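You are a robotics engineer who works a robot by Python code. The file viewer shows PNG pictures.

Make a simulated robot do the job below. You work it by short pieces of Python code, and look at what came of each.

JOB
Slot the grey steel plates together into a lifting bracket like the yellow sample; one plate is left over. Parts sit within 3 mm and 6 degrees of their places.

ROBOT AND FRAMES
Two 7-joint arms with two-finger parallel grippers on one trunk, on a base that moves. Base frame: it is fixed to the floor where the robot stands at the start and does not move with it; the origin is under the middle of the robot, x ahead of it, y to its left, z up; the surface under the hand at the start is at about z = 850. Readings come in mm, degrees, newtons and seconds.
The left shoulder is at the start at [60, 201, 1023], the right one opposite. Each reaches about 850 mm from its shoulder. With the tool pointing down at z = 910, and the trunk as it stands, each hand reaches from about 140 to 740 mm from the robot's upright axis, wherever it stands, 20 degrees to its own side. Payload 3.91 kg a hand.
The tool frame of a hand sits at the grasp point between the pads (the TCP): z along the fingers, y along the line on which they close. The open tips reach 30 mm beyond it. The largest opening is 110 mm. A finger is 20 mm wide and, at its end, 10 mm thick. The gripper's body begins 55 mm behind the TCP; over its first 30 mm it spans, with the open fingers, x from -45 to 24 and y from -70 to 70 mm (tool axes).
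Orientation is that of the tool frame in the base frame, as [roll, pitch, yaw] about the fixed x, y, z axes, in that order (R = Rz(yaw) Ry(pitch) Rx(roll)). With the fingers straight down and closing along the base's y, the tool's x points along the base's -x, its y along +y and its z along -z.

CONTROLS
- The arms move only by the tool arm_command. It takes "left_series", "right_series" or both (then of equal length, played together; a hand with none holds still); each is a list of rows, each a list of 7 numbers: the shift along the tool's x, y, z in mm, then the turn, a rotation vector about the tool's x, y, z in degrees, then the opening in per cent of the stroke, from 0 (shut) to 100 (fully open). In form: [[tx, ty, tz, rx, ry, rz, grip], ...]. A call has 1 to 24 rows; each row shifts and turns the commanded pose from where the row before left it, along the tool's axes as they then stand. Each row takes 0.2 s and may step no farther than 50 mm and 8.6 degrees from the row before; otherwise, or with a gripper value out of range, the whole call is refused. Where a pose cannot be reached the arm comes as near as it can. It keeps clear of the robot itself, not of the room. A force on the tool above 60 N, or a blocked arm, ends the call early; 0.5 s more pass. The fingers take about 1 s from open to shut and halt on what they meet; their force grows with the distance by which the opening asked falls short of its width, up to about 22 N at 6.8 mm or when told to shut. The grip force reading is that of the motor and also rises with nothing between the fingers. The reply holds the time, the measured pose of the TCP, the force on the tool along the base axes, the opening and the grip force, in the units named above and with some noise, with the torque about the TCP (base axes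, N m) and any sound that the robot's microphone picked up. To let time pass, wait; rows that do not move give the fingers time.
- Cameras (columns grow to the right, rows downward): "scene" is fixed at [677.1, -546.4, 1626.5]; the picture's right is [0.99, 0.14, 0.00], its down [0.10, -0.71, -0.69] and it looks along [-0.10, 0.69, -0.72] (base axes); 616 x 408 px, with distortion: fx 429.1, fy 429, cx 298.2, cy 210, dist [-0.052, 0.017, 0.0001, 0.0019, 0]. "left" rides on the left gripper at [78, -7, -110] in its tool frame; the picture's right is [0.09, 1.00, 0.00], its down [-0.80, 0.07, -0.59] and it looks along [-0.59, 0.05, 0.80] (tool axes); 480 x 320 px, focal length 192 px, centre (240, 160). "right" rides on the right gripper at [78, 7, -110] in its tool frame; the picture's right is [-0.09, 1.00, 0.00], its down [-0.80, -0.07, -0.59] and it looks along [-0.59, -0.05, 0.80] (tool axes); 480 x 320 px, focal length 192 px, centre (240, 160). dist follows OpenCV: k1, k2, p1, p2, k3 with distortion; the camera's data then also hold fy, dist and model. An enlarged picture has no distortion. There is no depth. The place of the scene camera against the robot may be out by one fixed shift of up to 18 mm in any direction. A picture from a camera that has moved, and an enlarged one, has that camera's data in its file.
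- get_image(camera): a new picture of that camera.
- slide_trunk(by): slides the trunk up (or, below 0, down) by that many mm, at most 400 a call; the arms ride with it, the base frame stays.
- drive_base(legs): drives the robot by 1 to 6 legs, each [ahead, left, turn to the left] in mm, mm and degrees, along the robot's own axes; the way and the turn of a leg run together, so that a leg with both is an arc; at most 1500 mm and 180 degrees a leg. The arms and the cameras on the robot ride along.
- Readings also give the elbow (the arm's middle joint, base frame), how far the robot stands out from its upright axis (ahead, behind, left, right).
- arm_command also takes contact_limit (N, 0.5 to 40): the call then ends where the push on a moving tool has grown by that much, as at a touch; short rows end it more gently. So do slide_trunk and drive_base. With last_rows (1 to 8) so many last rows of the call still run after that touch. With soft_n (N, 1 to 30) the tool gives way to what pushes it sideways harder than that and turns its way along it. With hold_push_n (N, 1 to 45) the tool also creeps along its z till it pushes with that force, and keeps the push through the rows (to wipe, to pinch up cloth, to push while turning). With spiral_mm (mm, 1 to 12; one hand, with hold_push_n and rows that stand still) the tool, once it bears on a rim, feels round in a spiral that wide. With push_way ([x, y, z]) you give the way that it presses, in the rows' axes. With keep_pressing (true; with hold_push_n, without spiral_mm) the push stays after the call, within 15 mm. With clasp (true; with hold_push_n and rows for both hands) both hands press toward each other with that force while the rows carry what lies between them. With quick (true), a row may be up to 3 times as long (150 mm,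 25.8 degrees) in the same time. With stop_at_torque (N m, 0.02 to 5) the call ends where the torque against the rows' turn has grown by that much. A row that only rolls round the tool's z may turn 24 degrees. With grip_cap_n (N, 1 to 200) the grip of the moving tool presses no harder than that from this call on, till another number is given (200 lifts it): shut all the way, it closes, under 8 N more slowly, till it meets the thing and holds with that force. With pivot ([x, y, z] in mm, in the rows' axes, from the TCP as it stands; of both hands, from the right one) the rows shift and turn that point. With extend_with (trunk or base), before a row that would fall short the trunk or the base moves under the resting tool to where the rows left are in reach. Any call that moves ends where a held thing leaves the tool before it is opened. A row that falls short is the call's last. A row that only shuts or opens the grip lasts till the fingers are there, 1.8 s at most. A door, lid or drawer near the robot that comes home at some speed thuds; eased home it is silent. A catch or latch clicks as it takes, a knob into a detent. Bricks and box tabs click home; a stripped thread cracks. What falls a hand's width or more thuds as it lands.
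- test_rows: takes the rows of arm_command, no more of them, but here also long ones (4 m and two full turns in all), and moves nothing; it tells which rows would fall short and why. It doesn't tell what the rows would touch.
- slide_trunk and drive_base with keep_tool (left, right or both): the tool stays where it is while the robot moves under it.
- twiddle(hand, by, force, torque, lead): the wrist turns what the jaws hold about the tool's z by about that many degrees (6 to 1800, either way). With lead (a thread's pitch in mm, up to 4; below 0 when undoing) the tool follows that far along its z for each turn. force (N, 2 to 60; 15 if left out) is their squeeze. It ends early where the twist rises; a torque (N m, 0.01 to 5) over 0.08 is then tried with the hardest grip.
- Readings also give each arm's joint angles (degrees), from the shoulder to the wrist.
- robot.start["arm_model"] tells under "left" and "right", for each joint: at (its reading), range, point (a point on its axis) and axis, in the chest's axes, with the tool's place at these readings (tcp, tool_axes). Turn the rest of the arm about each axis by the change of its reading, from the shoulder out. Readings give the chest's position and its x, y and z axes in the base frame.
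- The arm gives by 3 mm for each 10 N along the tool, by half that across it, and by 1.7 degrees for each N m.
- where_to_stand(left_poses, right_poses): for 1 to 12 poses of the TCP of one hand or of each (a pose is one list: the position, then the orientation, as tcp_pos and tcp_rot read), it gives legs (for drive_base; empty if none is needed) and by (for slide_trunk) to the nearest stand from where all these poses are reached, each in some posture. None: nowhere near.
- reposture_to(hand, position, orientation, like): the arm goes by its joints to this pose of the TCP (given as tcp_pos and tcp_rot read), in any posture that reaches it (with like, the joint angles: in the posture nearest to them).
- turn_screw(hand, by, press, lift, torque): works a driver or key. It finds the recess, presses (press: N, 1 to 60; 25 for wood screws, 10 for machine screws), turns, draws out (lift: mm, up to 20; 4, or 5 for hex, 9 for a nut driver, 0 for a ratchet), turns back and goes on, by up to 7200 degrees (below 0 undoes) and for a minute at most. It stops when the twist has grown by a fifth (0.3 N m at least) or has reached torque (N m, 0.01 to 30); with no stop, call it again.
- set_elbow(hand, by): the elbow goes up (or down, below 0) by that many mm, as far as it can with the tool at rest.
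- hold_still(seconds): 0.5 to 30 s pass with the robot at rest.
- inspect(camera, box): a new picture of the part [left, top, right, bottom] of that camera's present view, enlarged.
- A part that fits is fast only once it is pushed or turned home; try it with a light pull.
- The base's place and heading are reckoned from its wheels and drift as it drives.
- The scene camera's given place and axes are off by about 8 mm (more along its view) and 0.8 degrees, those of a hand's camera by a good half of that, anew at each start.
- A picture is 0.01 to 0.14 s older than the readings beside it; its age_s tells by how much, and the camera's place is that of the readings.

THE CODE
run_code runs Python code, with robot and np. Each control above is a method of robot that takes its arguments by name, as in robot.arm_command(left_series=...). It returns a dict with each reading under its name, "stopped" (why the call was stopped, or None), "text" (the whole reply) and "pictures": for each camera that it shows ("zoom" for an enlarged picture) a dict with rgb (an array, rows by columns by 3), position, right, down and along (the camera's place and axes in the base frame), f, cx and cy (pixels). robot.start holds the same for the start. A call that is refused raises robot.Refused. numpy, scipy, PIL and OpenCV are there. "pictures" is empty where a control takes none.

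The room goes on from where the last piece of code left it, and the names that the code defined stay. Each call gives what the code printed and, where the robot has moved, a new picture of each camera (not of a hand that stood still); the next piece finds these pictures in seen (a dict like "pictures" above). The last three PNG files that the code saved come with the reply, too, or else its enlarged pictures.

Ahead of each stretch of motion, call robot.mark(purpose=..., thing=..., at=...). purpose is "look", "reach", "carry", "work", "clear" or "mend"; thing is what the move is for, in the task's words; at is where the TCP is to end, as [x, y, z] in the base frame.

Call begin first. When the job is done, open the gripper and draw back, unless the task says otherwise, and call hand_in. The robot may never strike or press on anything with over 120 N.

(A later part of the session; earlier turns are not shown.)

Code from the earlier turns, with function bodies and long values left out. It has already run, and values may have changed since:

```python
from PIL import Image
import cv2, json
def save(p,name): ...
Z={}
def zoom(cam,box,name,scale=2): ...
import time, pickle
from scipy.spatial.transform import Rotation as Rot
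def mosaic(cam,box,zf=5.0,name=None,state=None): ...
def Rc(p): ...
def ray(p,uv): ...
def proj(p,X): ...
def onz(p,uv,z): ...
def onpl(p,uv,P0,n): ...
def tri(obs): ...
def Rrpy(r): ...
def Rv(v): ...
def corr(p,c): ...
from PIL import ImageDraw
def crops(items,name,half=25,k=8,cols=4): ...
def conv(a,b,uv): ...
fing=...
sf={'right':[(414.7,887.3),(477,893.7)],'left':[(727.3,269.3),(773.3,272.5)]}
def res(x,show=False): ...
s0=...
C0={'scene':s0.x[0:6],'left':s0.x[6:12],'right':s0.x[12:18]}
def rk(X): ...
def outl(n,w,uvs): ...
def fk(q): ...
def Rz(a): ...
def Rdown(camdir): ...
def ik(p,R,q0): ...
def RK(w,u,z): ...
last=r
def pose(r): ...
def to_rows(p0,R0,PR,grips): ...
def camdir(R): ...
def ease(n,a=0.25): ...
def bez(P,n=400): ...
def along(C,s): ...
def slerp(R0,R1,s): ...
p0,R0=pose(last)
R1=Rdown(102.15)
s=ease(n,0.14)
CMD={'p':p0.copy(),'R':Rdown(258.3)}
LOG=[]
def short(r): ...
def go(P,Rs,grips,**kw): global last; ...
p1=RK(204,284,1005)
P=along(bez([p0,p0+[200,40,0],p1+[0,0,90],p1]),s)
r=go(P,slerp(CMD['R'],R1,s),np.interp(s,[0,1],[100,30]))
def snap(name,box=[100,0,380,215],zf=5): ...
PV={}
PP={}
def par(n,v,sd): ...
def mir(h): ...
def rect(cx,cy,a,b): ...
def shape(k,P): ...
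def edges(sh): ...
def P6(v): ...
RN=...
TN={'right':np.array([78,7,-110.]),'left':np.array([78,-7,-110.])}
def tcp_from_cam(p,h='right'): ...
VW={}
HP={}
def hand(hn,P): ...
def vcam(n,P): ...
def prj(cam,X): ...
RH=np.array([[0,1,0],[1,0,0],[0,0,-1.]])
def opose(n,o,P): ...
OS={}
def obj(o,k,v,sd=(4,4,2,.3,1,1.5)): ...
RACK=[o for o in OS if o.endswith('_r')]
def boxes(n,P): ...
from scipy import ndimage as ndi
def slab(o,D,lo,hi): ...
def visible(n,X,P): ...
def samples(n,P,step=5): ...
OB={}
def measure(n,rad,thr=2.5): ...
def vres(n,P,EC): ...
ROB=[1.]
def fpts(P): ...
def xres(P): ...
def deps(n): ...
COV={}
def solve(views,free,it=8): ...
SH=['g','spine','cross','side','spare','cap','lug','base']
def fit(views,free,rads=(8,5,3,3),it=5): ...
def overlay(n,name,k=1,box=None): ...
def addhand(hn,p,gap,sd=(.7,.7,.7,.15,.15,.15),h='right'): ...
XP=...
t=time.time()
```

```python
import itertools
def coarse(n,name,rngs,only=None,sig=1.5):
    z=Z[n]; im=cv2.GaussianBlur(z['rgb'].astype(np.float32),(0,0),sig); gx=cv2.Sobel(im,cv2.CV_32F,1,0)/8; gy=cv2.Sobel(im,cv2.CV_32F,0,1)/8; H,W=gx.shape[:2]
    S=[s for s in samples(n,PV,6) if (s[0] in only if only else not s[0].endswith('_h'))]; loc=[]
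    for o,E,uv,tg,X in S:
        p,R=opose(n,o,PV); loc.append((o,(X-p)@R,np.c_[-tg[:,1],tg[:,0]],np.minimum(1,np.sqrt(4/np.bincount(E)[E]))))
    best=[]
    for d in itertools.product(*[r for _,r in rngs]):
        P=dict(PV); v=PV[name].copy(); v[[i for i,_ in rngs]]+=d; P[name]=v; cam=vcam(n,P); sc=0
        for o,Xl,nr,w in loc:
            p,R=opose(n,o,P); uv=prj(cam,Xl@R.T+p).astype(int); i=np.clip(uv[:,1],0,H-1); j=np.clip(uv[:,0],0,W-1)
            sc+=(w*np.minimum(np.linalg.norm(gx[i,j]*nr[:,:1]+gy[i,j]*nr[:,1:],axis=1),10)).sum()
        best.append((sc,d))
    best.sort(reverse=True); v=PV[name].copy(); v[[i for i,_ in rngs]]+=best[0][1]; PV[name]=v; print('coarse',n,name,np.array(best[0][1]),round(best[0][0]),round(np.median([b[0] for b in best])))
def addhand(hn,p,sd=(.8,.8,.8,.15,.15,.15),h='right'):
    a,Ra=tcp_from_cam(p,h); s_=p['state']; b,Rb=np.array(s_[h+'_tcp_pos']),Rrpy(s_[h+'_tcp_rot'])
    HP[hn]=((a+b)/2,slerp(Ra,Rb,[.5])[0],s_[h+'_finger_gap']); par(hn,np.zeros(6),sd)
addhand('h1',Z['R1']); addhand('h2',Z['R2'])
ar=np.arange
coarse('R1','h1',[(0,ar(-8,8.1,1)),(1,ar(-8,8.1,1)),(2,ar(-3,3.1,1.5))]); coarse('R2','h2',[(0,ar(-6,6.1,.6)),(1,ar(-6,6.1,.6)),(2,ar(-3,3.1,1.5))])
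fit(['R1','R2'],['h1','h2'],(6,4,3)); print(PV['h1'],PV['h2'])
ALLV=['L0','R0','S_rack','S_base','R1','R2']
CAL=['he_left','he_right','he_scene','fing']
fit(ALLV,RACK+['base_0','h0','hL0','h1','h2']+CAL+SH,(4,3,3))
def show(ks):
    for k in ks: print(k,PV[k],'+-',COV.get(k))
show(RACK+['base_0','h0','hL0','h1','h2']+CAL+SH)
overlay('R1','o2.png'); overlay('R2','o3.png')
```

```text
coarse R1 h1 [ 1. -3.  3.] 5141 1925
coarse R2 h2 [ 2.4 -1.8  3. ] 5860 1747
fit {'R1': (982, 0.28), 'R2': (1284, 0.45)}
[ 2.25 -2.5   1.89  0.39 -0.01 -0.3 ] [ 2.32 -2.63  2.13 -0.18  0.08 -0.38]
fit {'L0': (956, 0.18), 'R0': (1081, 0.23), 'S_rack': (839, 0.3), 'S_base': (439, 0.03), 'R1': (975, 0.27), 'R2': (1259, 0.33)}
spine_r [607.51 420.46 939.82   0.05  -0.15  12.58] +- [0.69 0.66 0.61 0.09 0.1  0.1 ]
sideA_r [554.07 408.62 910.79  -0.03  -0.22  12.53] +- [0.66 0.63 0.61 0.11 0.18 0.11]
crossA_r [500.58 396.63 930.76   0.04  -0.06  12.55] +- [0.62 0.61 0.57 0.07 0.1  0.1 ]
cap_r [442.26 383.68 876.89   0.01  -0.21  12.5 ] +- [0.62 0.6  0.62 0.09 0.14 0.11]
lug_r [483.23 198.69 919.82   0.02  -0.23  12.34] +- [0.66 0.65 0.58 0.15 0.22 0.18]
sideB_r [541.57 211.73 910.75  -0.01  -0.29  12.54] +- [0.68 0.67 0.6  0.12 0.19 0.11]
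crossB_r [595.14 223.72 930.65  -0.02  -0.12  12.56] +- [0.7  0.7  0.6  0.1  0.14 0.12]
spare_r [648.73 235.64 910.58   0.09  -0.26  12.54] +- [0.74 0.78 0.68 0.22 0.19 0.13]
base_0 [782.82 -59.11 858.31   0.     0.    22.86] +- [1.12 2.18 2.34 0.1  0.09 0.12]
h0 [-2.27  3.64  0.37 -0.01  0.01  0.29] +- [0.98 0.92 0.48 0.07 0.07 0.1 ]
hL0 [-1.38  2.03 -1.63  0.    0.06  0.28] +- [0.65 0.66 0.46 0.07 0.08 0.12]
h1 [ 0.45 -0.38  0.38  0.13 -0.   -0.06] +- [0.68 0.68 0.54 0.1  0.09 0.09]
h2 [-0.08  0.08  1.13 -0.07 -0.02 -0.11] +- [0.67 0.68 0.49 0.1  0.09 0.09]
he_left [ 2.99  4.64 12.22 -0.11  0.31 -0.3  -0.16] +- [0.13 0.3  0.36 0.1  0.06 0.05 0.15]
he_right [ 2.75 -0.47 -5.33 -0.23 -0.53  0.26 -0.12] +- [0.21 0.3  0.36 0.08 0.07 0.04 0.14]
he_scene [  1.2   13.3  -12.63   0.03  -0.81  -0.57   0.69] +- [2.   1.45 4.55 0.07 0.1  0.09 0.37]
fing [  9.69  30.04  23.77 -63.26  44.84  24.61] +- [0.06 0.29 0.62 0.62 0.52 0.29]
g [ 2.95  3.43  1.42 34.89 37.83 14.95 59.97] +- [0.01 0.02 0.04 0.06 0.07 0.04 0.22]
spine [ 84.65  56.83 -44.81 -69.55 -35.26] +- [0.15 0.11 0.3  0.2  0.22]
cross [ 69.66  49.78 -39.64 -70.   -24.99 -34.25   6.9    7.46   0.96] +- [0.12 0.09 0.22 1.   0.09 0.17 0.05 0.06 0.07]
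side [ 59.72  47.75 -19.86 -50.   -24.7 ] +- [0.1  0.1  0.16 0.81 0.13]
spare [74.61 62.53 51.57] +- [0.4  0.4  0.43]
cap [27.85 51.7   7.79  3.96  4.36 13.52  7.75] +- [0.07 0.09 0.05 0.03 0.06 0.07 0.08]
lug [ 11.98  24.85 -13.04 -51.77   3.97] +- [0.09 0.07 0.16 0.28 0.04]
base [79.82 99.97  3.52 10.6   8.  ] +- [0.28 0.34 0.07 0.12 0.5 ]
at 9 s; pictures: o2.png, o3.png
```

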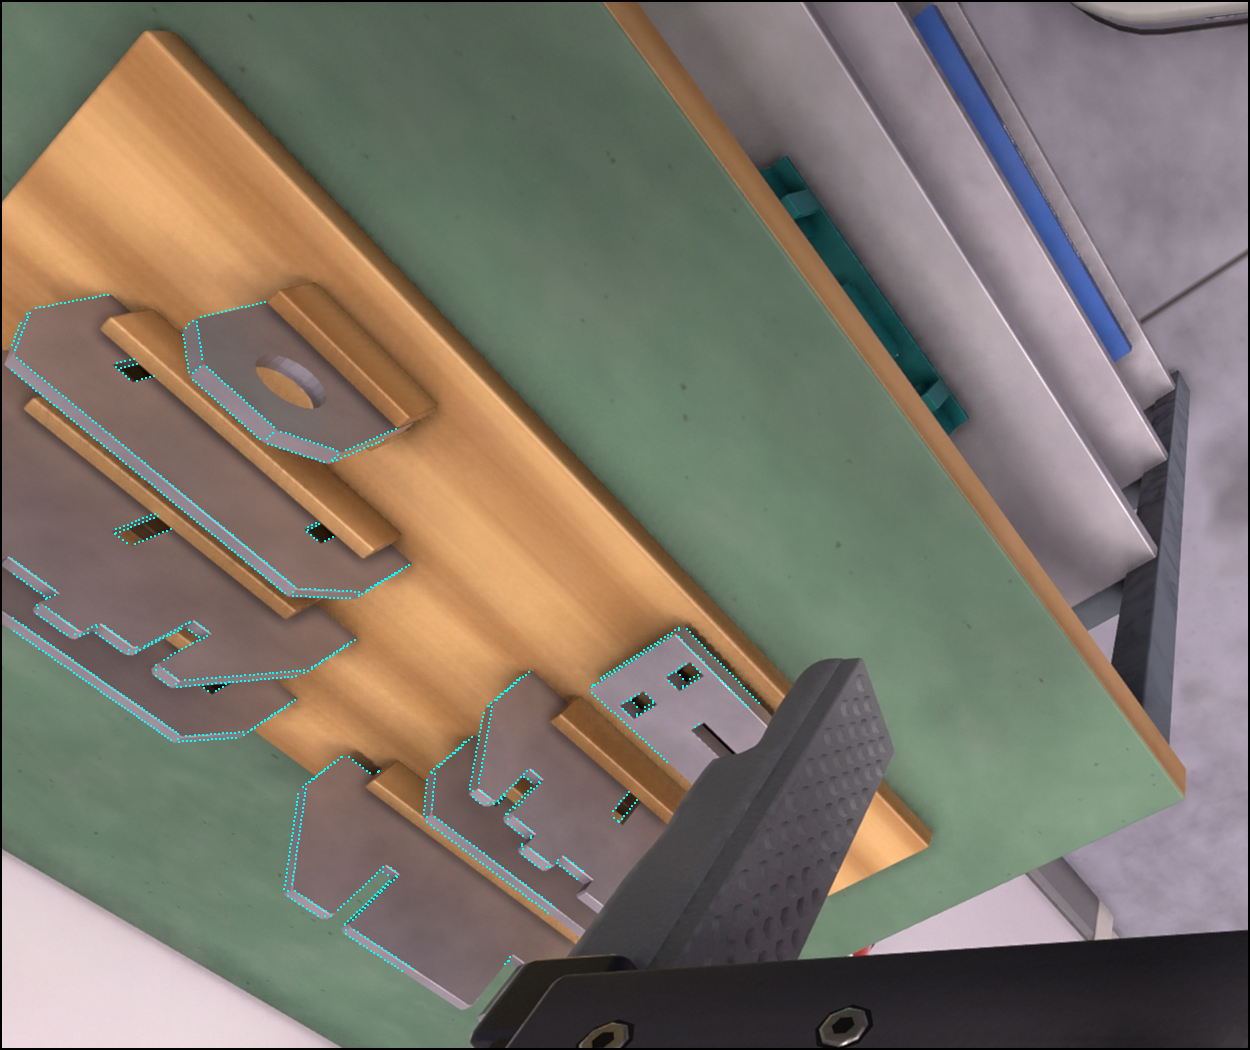

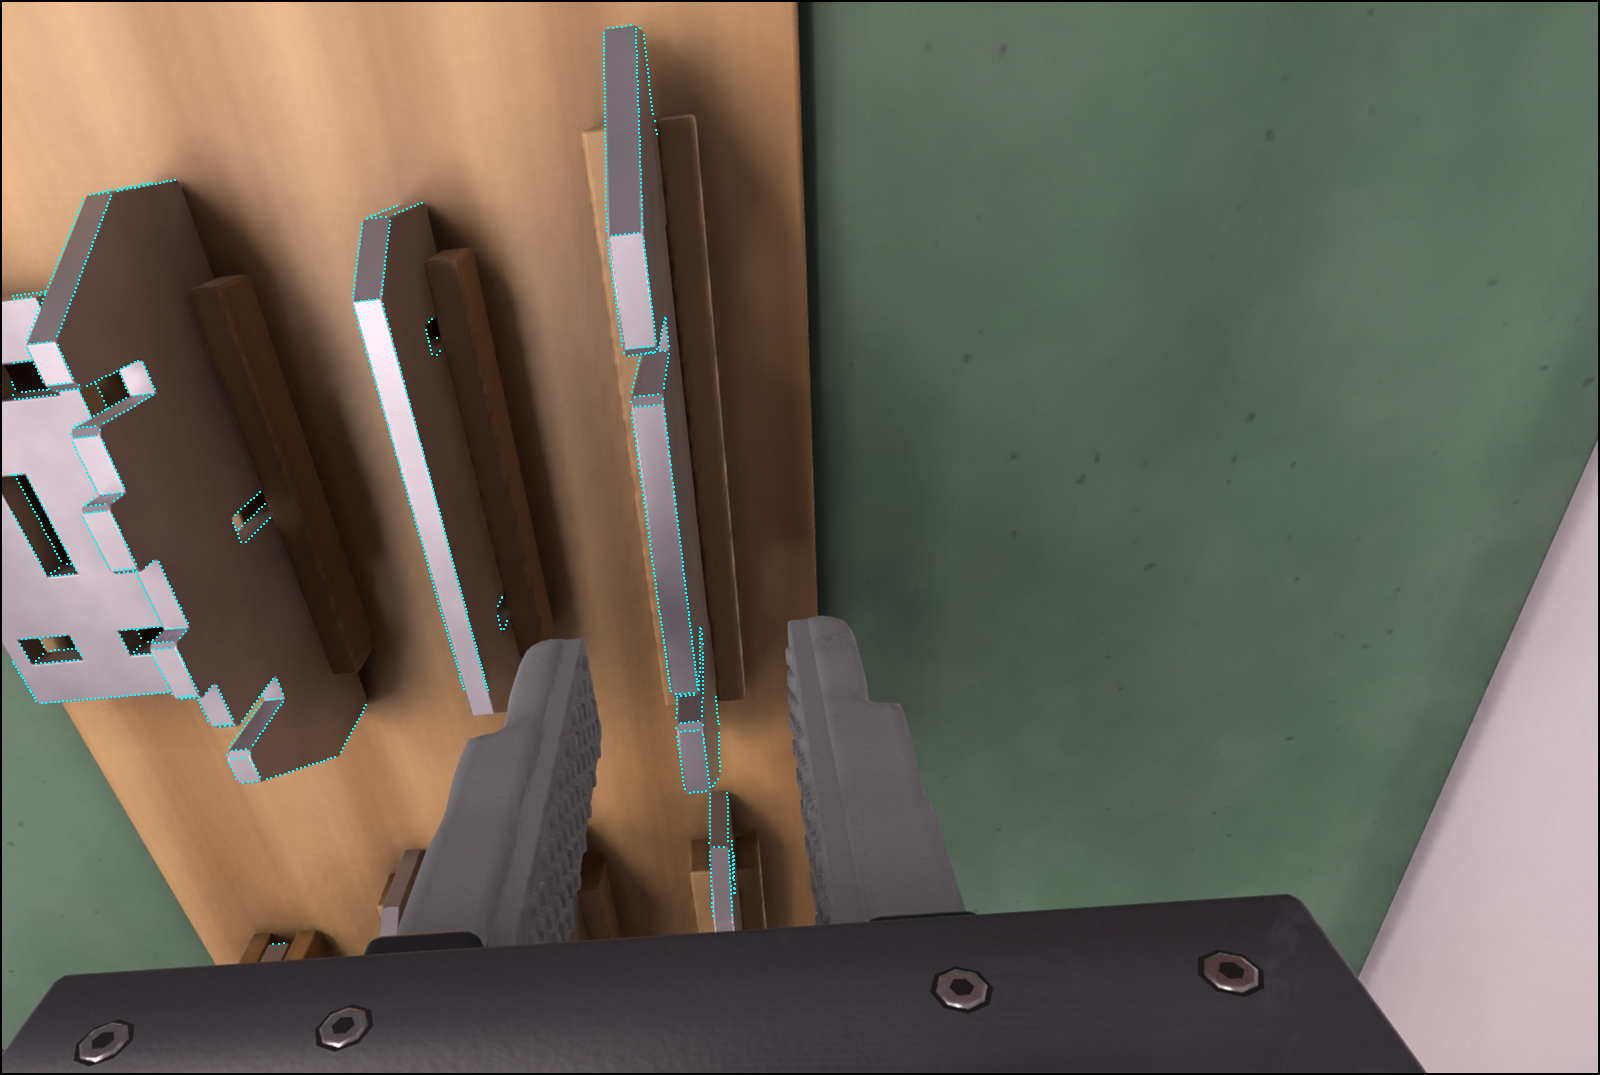

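```python
par('g',[3,3.45,1.45,35,38,15,60],[.02,.1,.1,.02,.02,.02,.05]); par('spine',[85,57,-45,-70,-35.4],[.03,.05,.05,.05,.3]); par('cross',[70,50,-40,-70,-25.1,-34.4,7,7.5,1],[.03,.03,.05,.2,.2,.3,.03,.1,.1])
par('side',[60,48,-20,-50,-24.8],[.03,.03,.05,.2,.3]); par('cap',[28,52,7.85,4,4.4,13.6,8],[.03,.03,.1,.1,.1,.1,.05]); par('lug',[12,25,-13,-52,4],[.1,.05,.2,.3,.03]); par('base',[80,100,3.5,10.6,8],[.03,.03,.1,.1,.05])
par('he_right',PV['he_right'],[4,4,7,.4,.4,.4,.3]); PP['he_right'][0][:]=0
fit(ALLV,RACK+['base_0','h0','hL0','h1','h2']+CAL+SH,(3,3)); show(['spine_r','base_0','h1','h2']+CAL)
OFF={}
def setoff(hn):
    p,R=hand(hn,PV); OFF['p']=p-CMD['p']; OFF['R']=R@CMD['R'].T; print('actual-cmd',OFF['p'],np.degrees(Rot.from_matrix(OFF['R']).as_rotvec()))
def aim(p,R): return np.array(p)-OFF['p'],OFF['R'].T@R
def fl(p): return [round(float(v),1) for v in p]
setoff('h2')
v=PV['spine_r']; pg=v[:3]+[0,0,-5]; pc,Rc_=aim(pg,Rdown(v[5]+90))
s=ease(7,.35); P=along(bez([CMD['p'],pc+[0,0,50],pc+[0,0,30],pc]),s)
robot.mark(purpose='reach',thing='grey spine plate',at=fl(pg))
r=go(list(P)+[pc],slerp(CMD['R'],Rc_,np.minimum(1,s*2))+[Rc_],list(np.interp(s,[0,1],[30,20]))+[0])
snap('R3',[100,0,420,215],5)
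```

```text
fit {'L0': (948, 0.18), 'R0': (1072, 0.23), 'S_rack': (838, 0.3), 'S_base': (438, 0.04), 'R1': (969, 0.27), 'R2': (1255, 0.33)}
spine_r [608.55 420.69 939.06   0.04  -0.21  12.55] +- [0.6  0.66 0.54 0.08 0.09 0.1 ]
base_0 [784.14 -62.72 859.74   0.04   0.01  22.85] +- [0.95 1.28 1.22 0.09 0.09 0.12]
h1 [-0.56 -0.77  0.74  0.11  0.   -0.07] +- [0.59 0.67 0.52 0.09 0.09 0.09]
h2 [ 0.89  0.56  1.   -0.06 -0.06 -0.13] +- [0.59 0.66 0.48 0.1  0.08 0.09]
he_left [ 2.97  4.66 12.27 -0.13  0.32 -0.3  -0.29] +- [0.13 0.29 0.36 0.1  0.06 0.05 0.14]
he_right [ 2.78 -0.46 -5.35 -0.25 -0.53  0.27 -0.19] +- [0.21 0.3  0.35 0.08 0.07 0.04 0.12]
he_scene [  0.8   14.49 -16.91   0.01  -0.75  -0.58   0.64] +- [1.94 1.28 3.6  0.06 0.09 0.09 0.32]
fing [  9.7   29.98  23.66 -63.22  44.94  24.66] +- [0.06 0.29 0.62 0.62 0.51 0.28]
actual-cmd [ 2.6  -0.04  0.69] [-0.32  0.09  0.02]
t 11.3 tcp [607.7 420.4 935.2] rot [179.9, 0.0, 102.4] cmd [605.95 420.74 933.38] 102.54 F [0.6, 0.2, -0.1] T [0.02, -0.04, 0.06] gap 6.0 gf 22.1 stopped None
[  78.41    6.78 -108.69] [-36.48   0.07  95.08]
at 11 s; pictures: scene, right, R3.png
```

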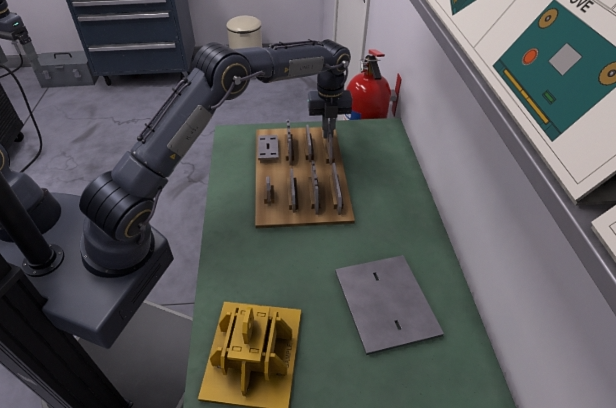

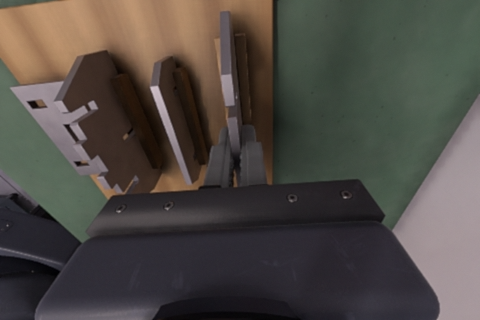

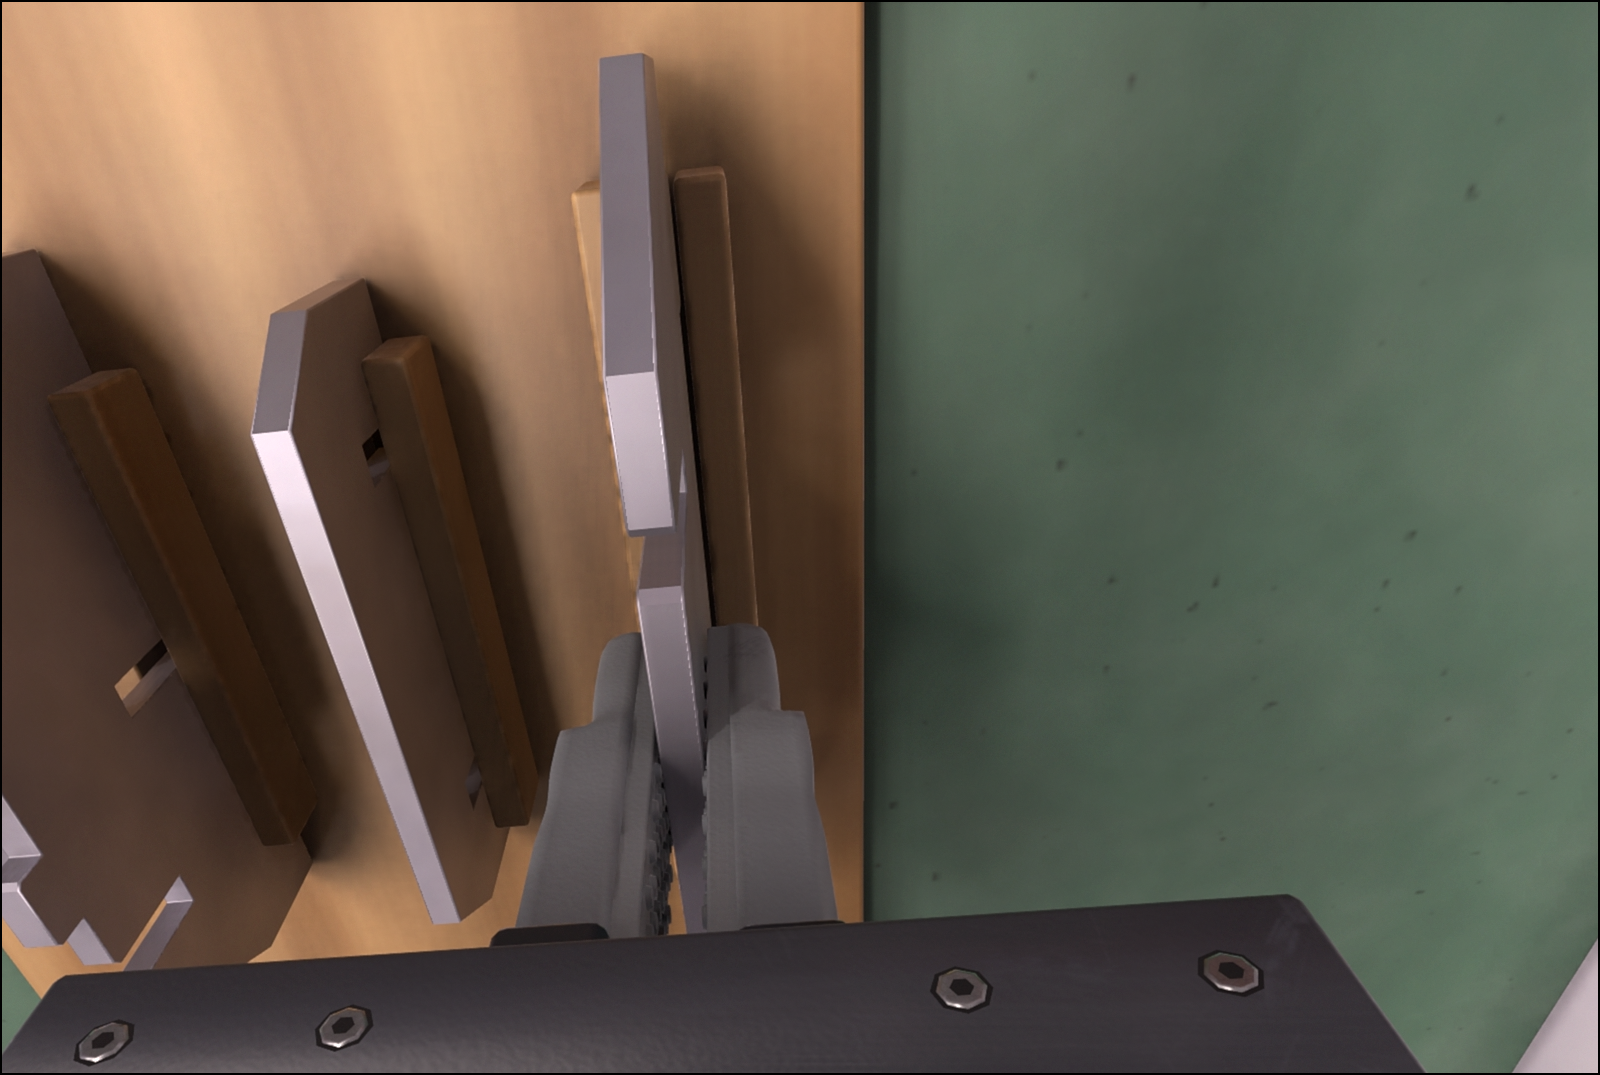

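```python
STATIC=[o for o in RACK if o!='spine_r']+['base_0']
def newview(n,hn,held=None,search=True,rg=2.4):
    addhand(hn,Z[n]); VW[n]=dict(objs=list(STATIC)+([held] if held else []),hand=hn)
    if search: coarse(n,hn,[(0,ar(-rg,rg+.01,rg/6)),(1,ar(-rg,rg+.01,rg/6)),(2,ar(-rg,rg+.01,rg/3))])
def hold(o,k,n,v,flat=False):
    obj(o,k,v,(.5,3,3,1,.3,.3)); coarse(n,o,[(0,ar(-.6,.61,.3)),(1,ar(-3,3.1,.3)),(2,ar(-3,3.1,.5))],only=[o])
newview('R3','h3'); VW['R3']['objs'].append('spine_h'); hold('spine_h','spine','R3',[0,0,5,0,0,0])
fit(['R3'],['h3','spine_h'],(6,4,3)); ALLV.append('R3'); HANDS=['h0','hL0','h1','h2','h3']; OBJS=RACK+['base_0','spine_h']
fit(ALLV,OBJS+HANDS+CAL+SH,(3,3)); show(['spine_r','spine_h','base_0','h2','h3']+CAL); setoff('h3'); print(hand('h3',PV)[0]); overlay('R3','o1.png')
def hull_pts(k):
    A,B=edges(shape(k,PV)); return np.concatenate([A+(B-A)*t for t in np.linspace(0,1,12)])
def clearance(P,Rs,held,skip=0):
    X=hull_pts(OS[held]); p,R=P6(PV[held]); X=(X@R.T+p)@RH.T; out={}
    for o in STATIC:
        po,Ro=P6(PV[o]); Y=hull_pts(OS[o]); lo,hi=Y.min(0),Y.max(0); m=1e9
        for pp,RR in list(zip(P,Rs))[skip:]:
            W=(X@RR.T+pp+OFF['p']-po)@Ro; m=min(m,np.linalg.norm(np.maximum(0,np.maximum(lo-W,W-hi)),axis=1).min())
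        if m<60: out[o]=round(m,1)
    print('clearance',out)
def arch(p0,p1,ztop,up=25,dn=10):
    a=p0+[0,0,up]; b=p1+[0,0,dn]; A=np.r_[p0[:2],ztop]; B=np.r_[p1[:2],ztop]; L=np.linalg.norm(B-A); d=(B-A)/L; k=min(L/2,90)
    return np.r_[[p0],bez([a,A,A,A+d*k],60),bez([B-d*k*.999,B,b],60),[p1]]
def timed(C,n,slow=0.25):
    # slow near both ends, fast in the middle
    L=np.linalg.norm(np.diff(C,axis=0),axis=1).sum(); t=(np.arange(n)+.5)/n; v=np.sin(np.pi*t)**1.2+.08; s=np.cumsum(v)/v.sum(); return along(C,s),s,L
def sstep(x): x=np.clip(x,0,1); return x*x*(3-2*x)
b=PV['base_0']; pt=b[:3]+[0,0,70-5+8+12]; pc,Rc_=aim(pt,Rdown(b[5]+90))
P,s,L=timed(arch(CMD['p'],pc,1020),22); Rs=slerp(CMD['R'],Rc_,sstep((s*L-60)/(L-100)))
clearance(P,Rs,'spine_h'); rows=to_rows(CMD['p'],CMD['R'],list(zip(P,Rs)),[0]*len(P)); print(np.array(rows).round(1)); print(robot.test_rows(right_series=rows)['text'])
```

```text
coarse R3 h3 [ 0.4 -0.8 -0. ] 2022 603
coarse R3 spine_h [-0.3  0.6  0. ] 1391 777
fit {'R3': (893, 0.31)}
fit {'L0': (947, 0.19), 'R0': (1078, 0.23), 'S_rack': (839, 0.31), 'S_base': (438, 0.04), 'R1': (968, 0.28), 'R2': (1253, 0.31), 'R3': (896, 0.27)}
spine_r [608.35 420.93 939.01   0.05  -0.18  12.58] +- [0.48 0.51 0.49 0.08 0.09 0.09]
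spine_h [-0.19  0.36  4.03  0.2  -0.16  0.18] +- [0.09 0.15 0.45 0.14 0.07 0.08]
base_0 [784.05 -62.41 859.62   0.04   0.02  22.86] +- [0.84 1.17 1.19 0.09 0.09 0.11]
h2 [ 0.72  0.78  0.89 -0.05 -0.03 -0.1 ] +- [0.47 0.51 0.41 0.08 0.08 0.08]
h3 [ 0.29 -0.28  0.21 -0.07 -0.1  -0.04] +- [0.48 0.51 0.41 0.09 0.09 0.08]
he_left [ 2.96  4.67 12.24 -0.12  0.32 -0.3  -0.28] +- [0.13 0.28 0.36 0.09 0.06 0.05 0.14]
he_right [ 2.8  -0.47 -5.43 -0.25 -0.54  0.27 -0.15] +- [0.2  0.28 0.34 0.08 0.06 0.04 0.12]
he_scene [  1.15  14.44 -16.61   0.02  -0.77  -0.58   0.63] +- [1.77 1.25 3.57 0.06 0.08 0.08 0.32]
fing [  9.7   29.97  23.6  -63.18  45.01  24.7 ] +- [0.06 0.29 0.59 0.6  0.49 0.27]
actual-cmd [ 1.89 -0.41  1.36] [-0.35 -0.14 -0.21]
[607.84 420.32 934.73]
clearance {'sideA_r': np.float64(48.3), 'crossB_r': np.float64(56.7), 'spare_r': np.float64(30.5), 'base_0': np.float64(10.4)}
[[  0.    0.   -5.2   0.    0.    0.    0. ]
 [  0.1   0.  -10.    0.    0.    0.    0. ]
 [  0.1   0.  -15.4   0.    0.    0.    0. ]
 [ -0.3   0.1 -20.9   0.    0.    0.    0. ]
 [ -7.3   1.  -24.7   0.    0.   -0.    0. ]
 [-28.8   3.8  -9.7   0.    0.   -0.2   0. ]
 [-35.5   4.5  -1.2   0.    0.   -0.5   0. ]
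 [-39.3   4.7  -0.2   0.    0.   -0.7   0. ]
 [-42.3   4.5  -0.2   0.    0.   -1.    0. ]
 [-44.3   3.9  -0.2   0.    0.   -1.2   0. ]
 [-45.4   3.1  -0.2   0.    0.   -1.3   0. ]
 [-45.5   2.   -0.3   0.    0.   -1.3   0. ]
 [-44.5   0.9  -0.3   0.    0.   -1.3   0. ]
 [-42.5  -0.   -0.3   0.    0.   -1.1   0. ]
 [-39.5  -0.8  -0.2   0.    0.   -0.8   0. ]
 [-35.7  -1.2   1.8   0.    0.   -0.6   0. ]
 [-29.8  -1.3   8.9   0.    0.   -0.3   0. ]
 [-20.2  -1.   16.4   0.    0.   -0.1   0. ]
 [ -9.   -0.5  18.7   0.    0.   -0.    0. ]
 [ -2.4  -0.1  15.1   0.    0.    0.    0. ]
 [ -0.2  -0.   10.    0.    0.    0.    0. ]
 [ -0.   -0.    5.2   0.    0.    0.    0. ]]
every row is in reach
at 11 s; pictures: scene, o1.png
```

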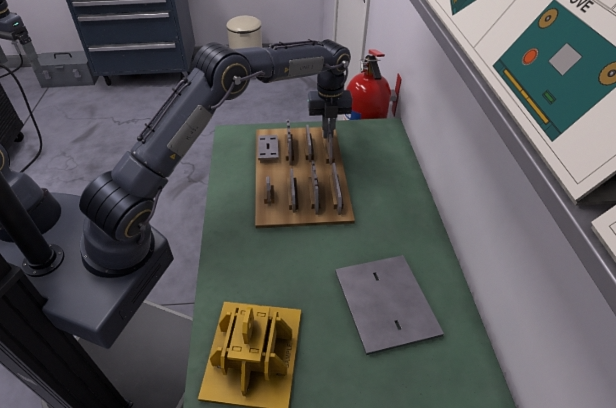

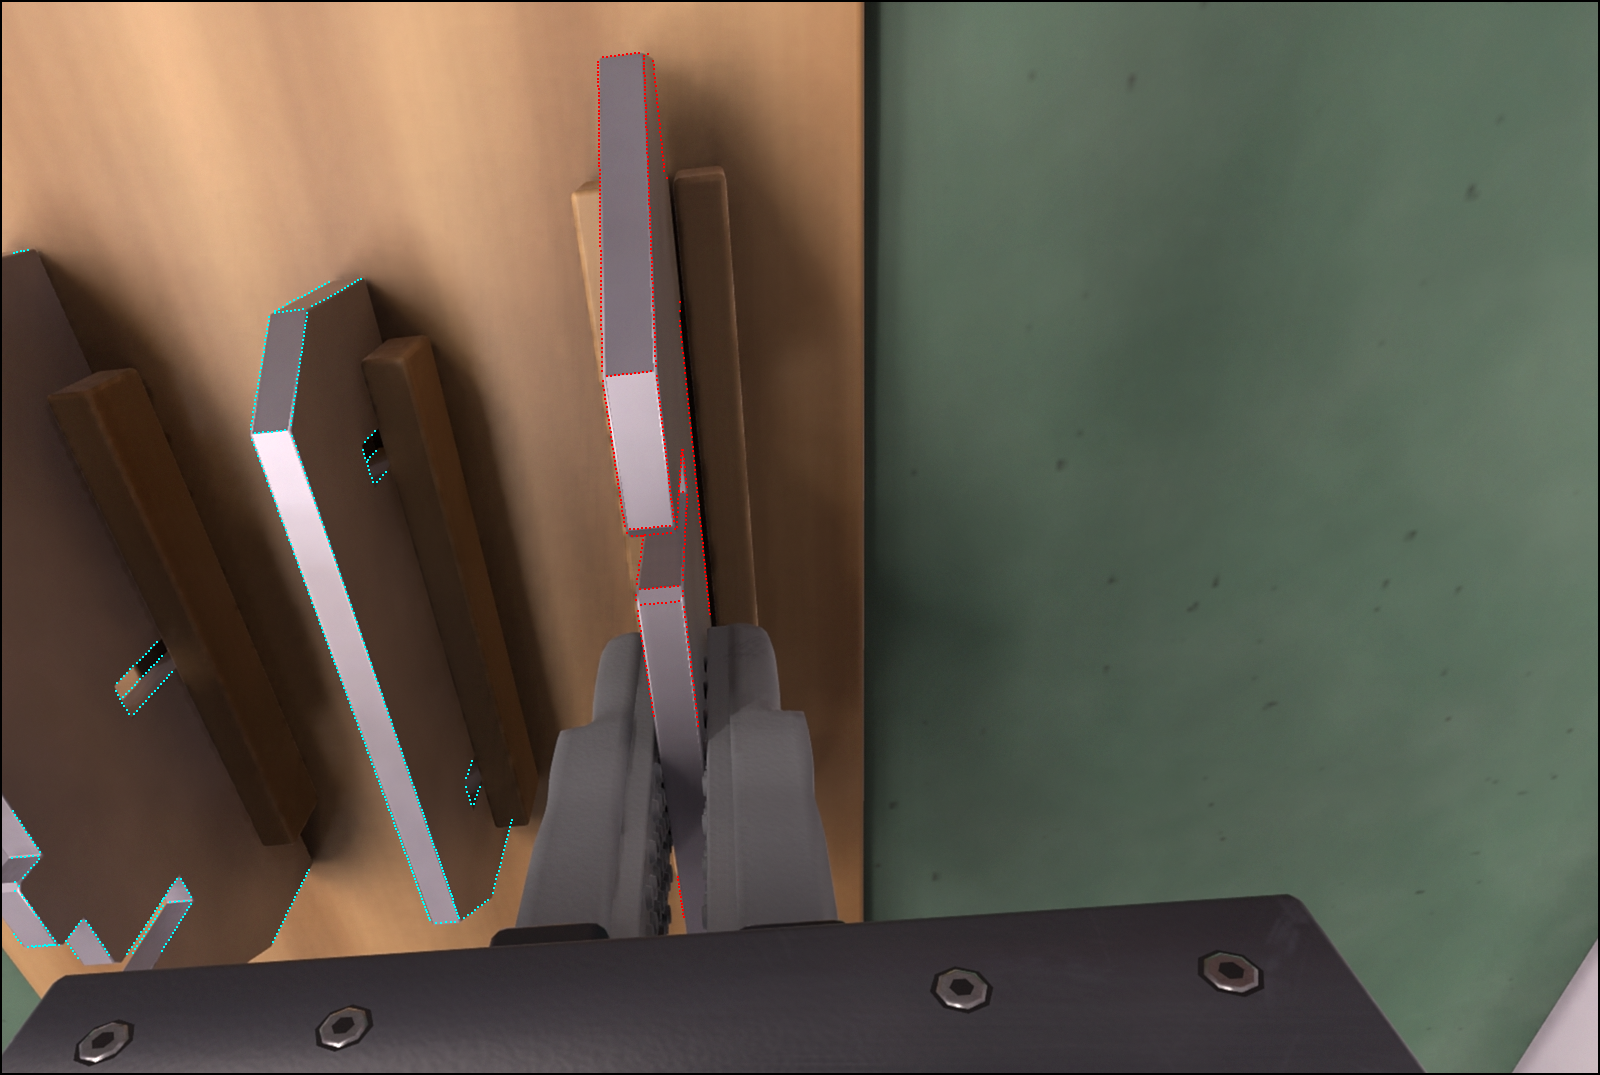

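```python
robot.mark(purpose='carry',thing='grey spine plate to the base plate',at=fl(pt))
r=go(P,Rs,0)
snap('R4',[90,0,400,215],5); mosaic('scene',[325,205,465,365],6,'S4',last)
```

```text
t 16.2 tcp [783.  -63.7 944.6] rot [179.7, -0.2, 113.0] cmd [782.16 -61.99 943.26] 113.08 F [0.6, 0.7, -4.6] T [-0.03, 0.03, -0.01] gap 6.0 gf 22.6 stopped None
[  77.98    7.66 -109.09] [-36.41  -0.06  95.05]
at 16 s; pictures: scene, right, R4.png, S4.png
```

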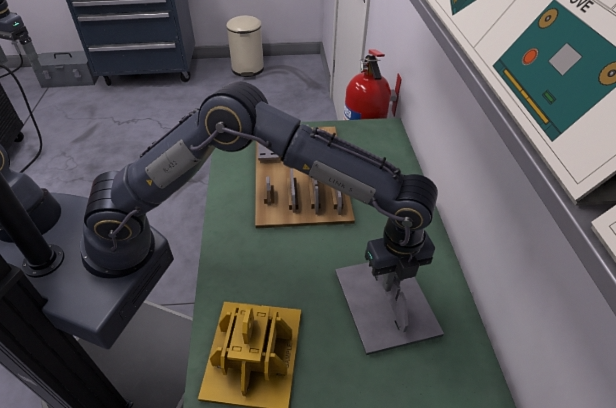

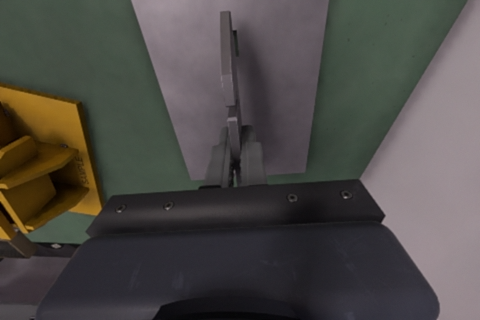

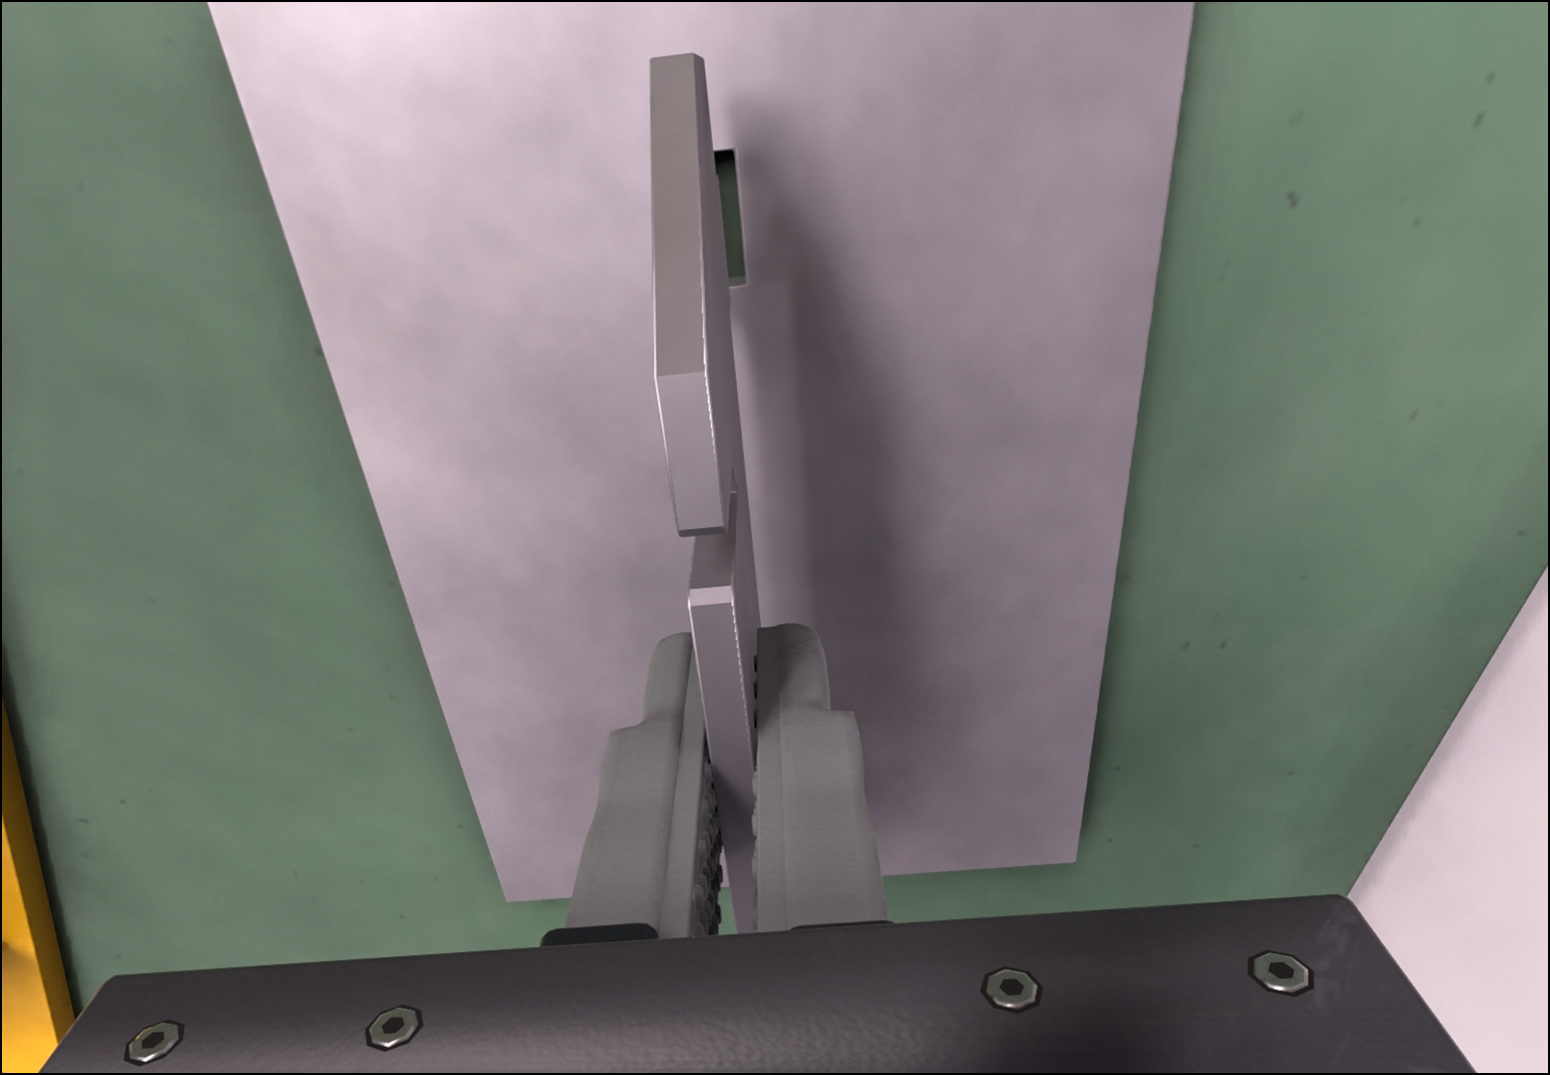

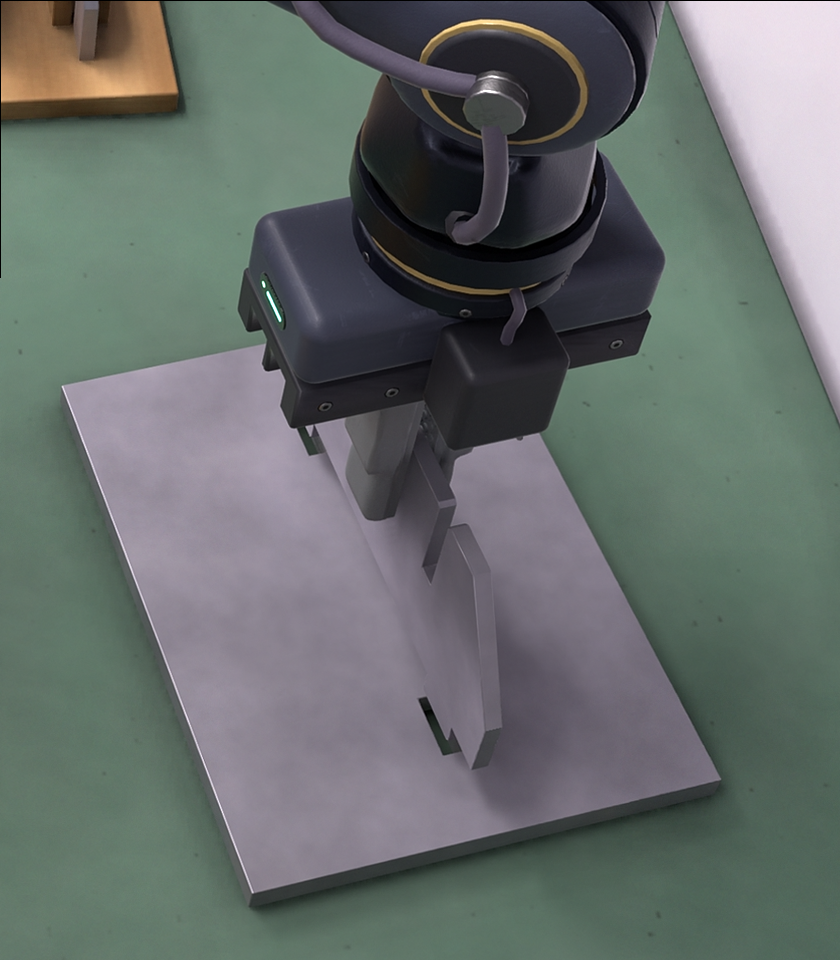

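```python
newview('R4','h4','spine_h'); VW['S4']=dict(objs=['base_0','spine_h'],hand='h4')
fit(['R4'],['h4'],(6,4,3)); print(PV['h4']); ALLV+=['R4']; HANDS+=['h4']
fit(ALLV,OBJS+HANDS+CAL+SH,(3,)); ALLV+=['S4']
fit(ALLV,OBJS+HANDS+CAL+SH,(4,3,3)); show(['spine_h','base_0','h2','h3','h4']+CAL); setoff('h4'); overlay('R4','o1.png'); overlay('S4','o2.png',3,[260,400,600,800])
def rel(n,o,ref):
    p,R=opose(n,o,PV); q,Q=P6(PV[ref]); v=np.r_[Q.T@(p-q),Rot.from_matrix(Q.T@R).as_euler('ZYX',degrees=True)[::-1]]; print(o,'in',ref,v); return v
rel('R4','spine_h','base_0')
```

```text
coarse R4 h4 [-0.4 -2.4  2.4] 744 162
fit {'R4': (854, 0.23)}
[-0.16 -2.37  2.92  0.    0.15 -0.03]
fit {'L0': (947, 0.19), 'R0': (1080, 0.23), 'S_rack': (839, 0.31), 'S_base': (438, 0.06), 'R1': (968, 0.28), 'R2': (1259, 0.3), 'R3': (895, 0.28), 'R4': (854, 0.19)}
fit {'L0': (947, 0.2), 'R0': (1088, 0.23), 'S_rack': (842, 0.3), 'S_base': (438, 0.05), 'R1': (968, 0.28), 'R2': (1250, 0.31), 'R3': (896, 0.28), 'R4': (854, 0.19), 'S4': (500, 0.2)}
spine_h [-0.18  0.38  4.19  0.23 -0.15  0.13] +- [0.08 0.12 0.36 0.1  0.06 0.06]
base_0 [784.1  -60.27 857.62   0.03  -0.01  22.86] +- [0.56 0.61 0.66 0.07 0.08 0.08]
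h2 [ 0.62  0.92  0.75 -0.07 -0.03 -0.07] +- [0.44 0.45 0.39 0.08 0.07 0.07]
h3 [ 0.19 -0.13  0.11 -0.08 -0.1  -0.01] +- [0.44 0.45 0.39 0.09 0.09 0.07]
h4 [-0.03 -0.35  0.97  0.03  0.17 -0.07] +- [0.56 0.6  0.6  0.1  0.08 0.08]
he_left [ 2.95  4.78 12.19 -0.1   0.32 -0.3  -0.31] +- [0.12 0.27 0.35 0.09 0.06 0.05 0.14]
he_right [ 2.8  -0.34 -5.51 -0.21 -0.54  0.26 -0.15] +- [0.19 0.26 0.33 0.07 0.06 0.04 0.11]
he_scene [  1.51  14.58 -10.13   0.03  -0.79  -0.6    0.15] +- [1.3  1.1  2.48 0.06 0.07 0.06 0.25]
fing [  9.7   29.95  23.56 -63.27  45.02  24.71] +- [0.06 0.29 0.57 0.58 0.47 0.26]
actual-cmd [ 1.   -1.88  1.8 ] [ 0.01 -0.12 -0.17]
spine_h in base_0 [-2.44 -2.54 91.64  0.54 -0.27  0.18]
at 16 s; pictures: o1.png, o2.png
```

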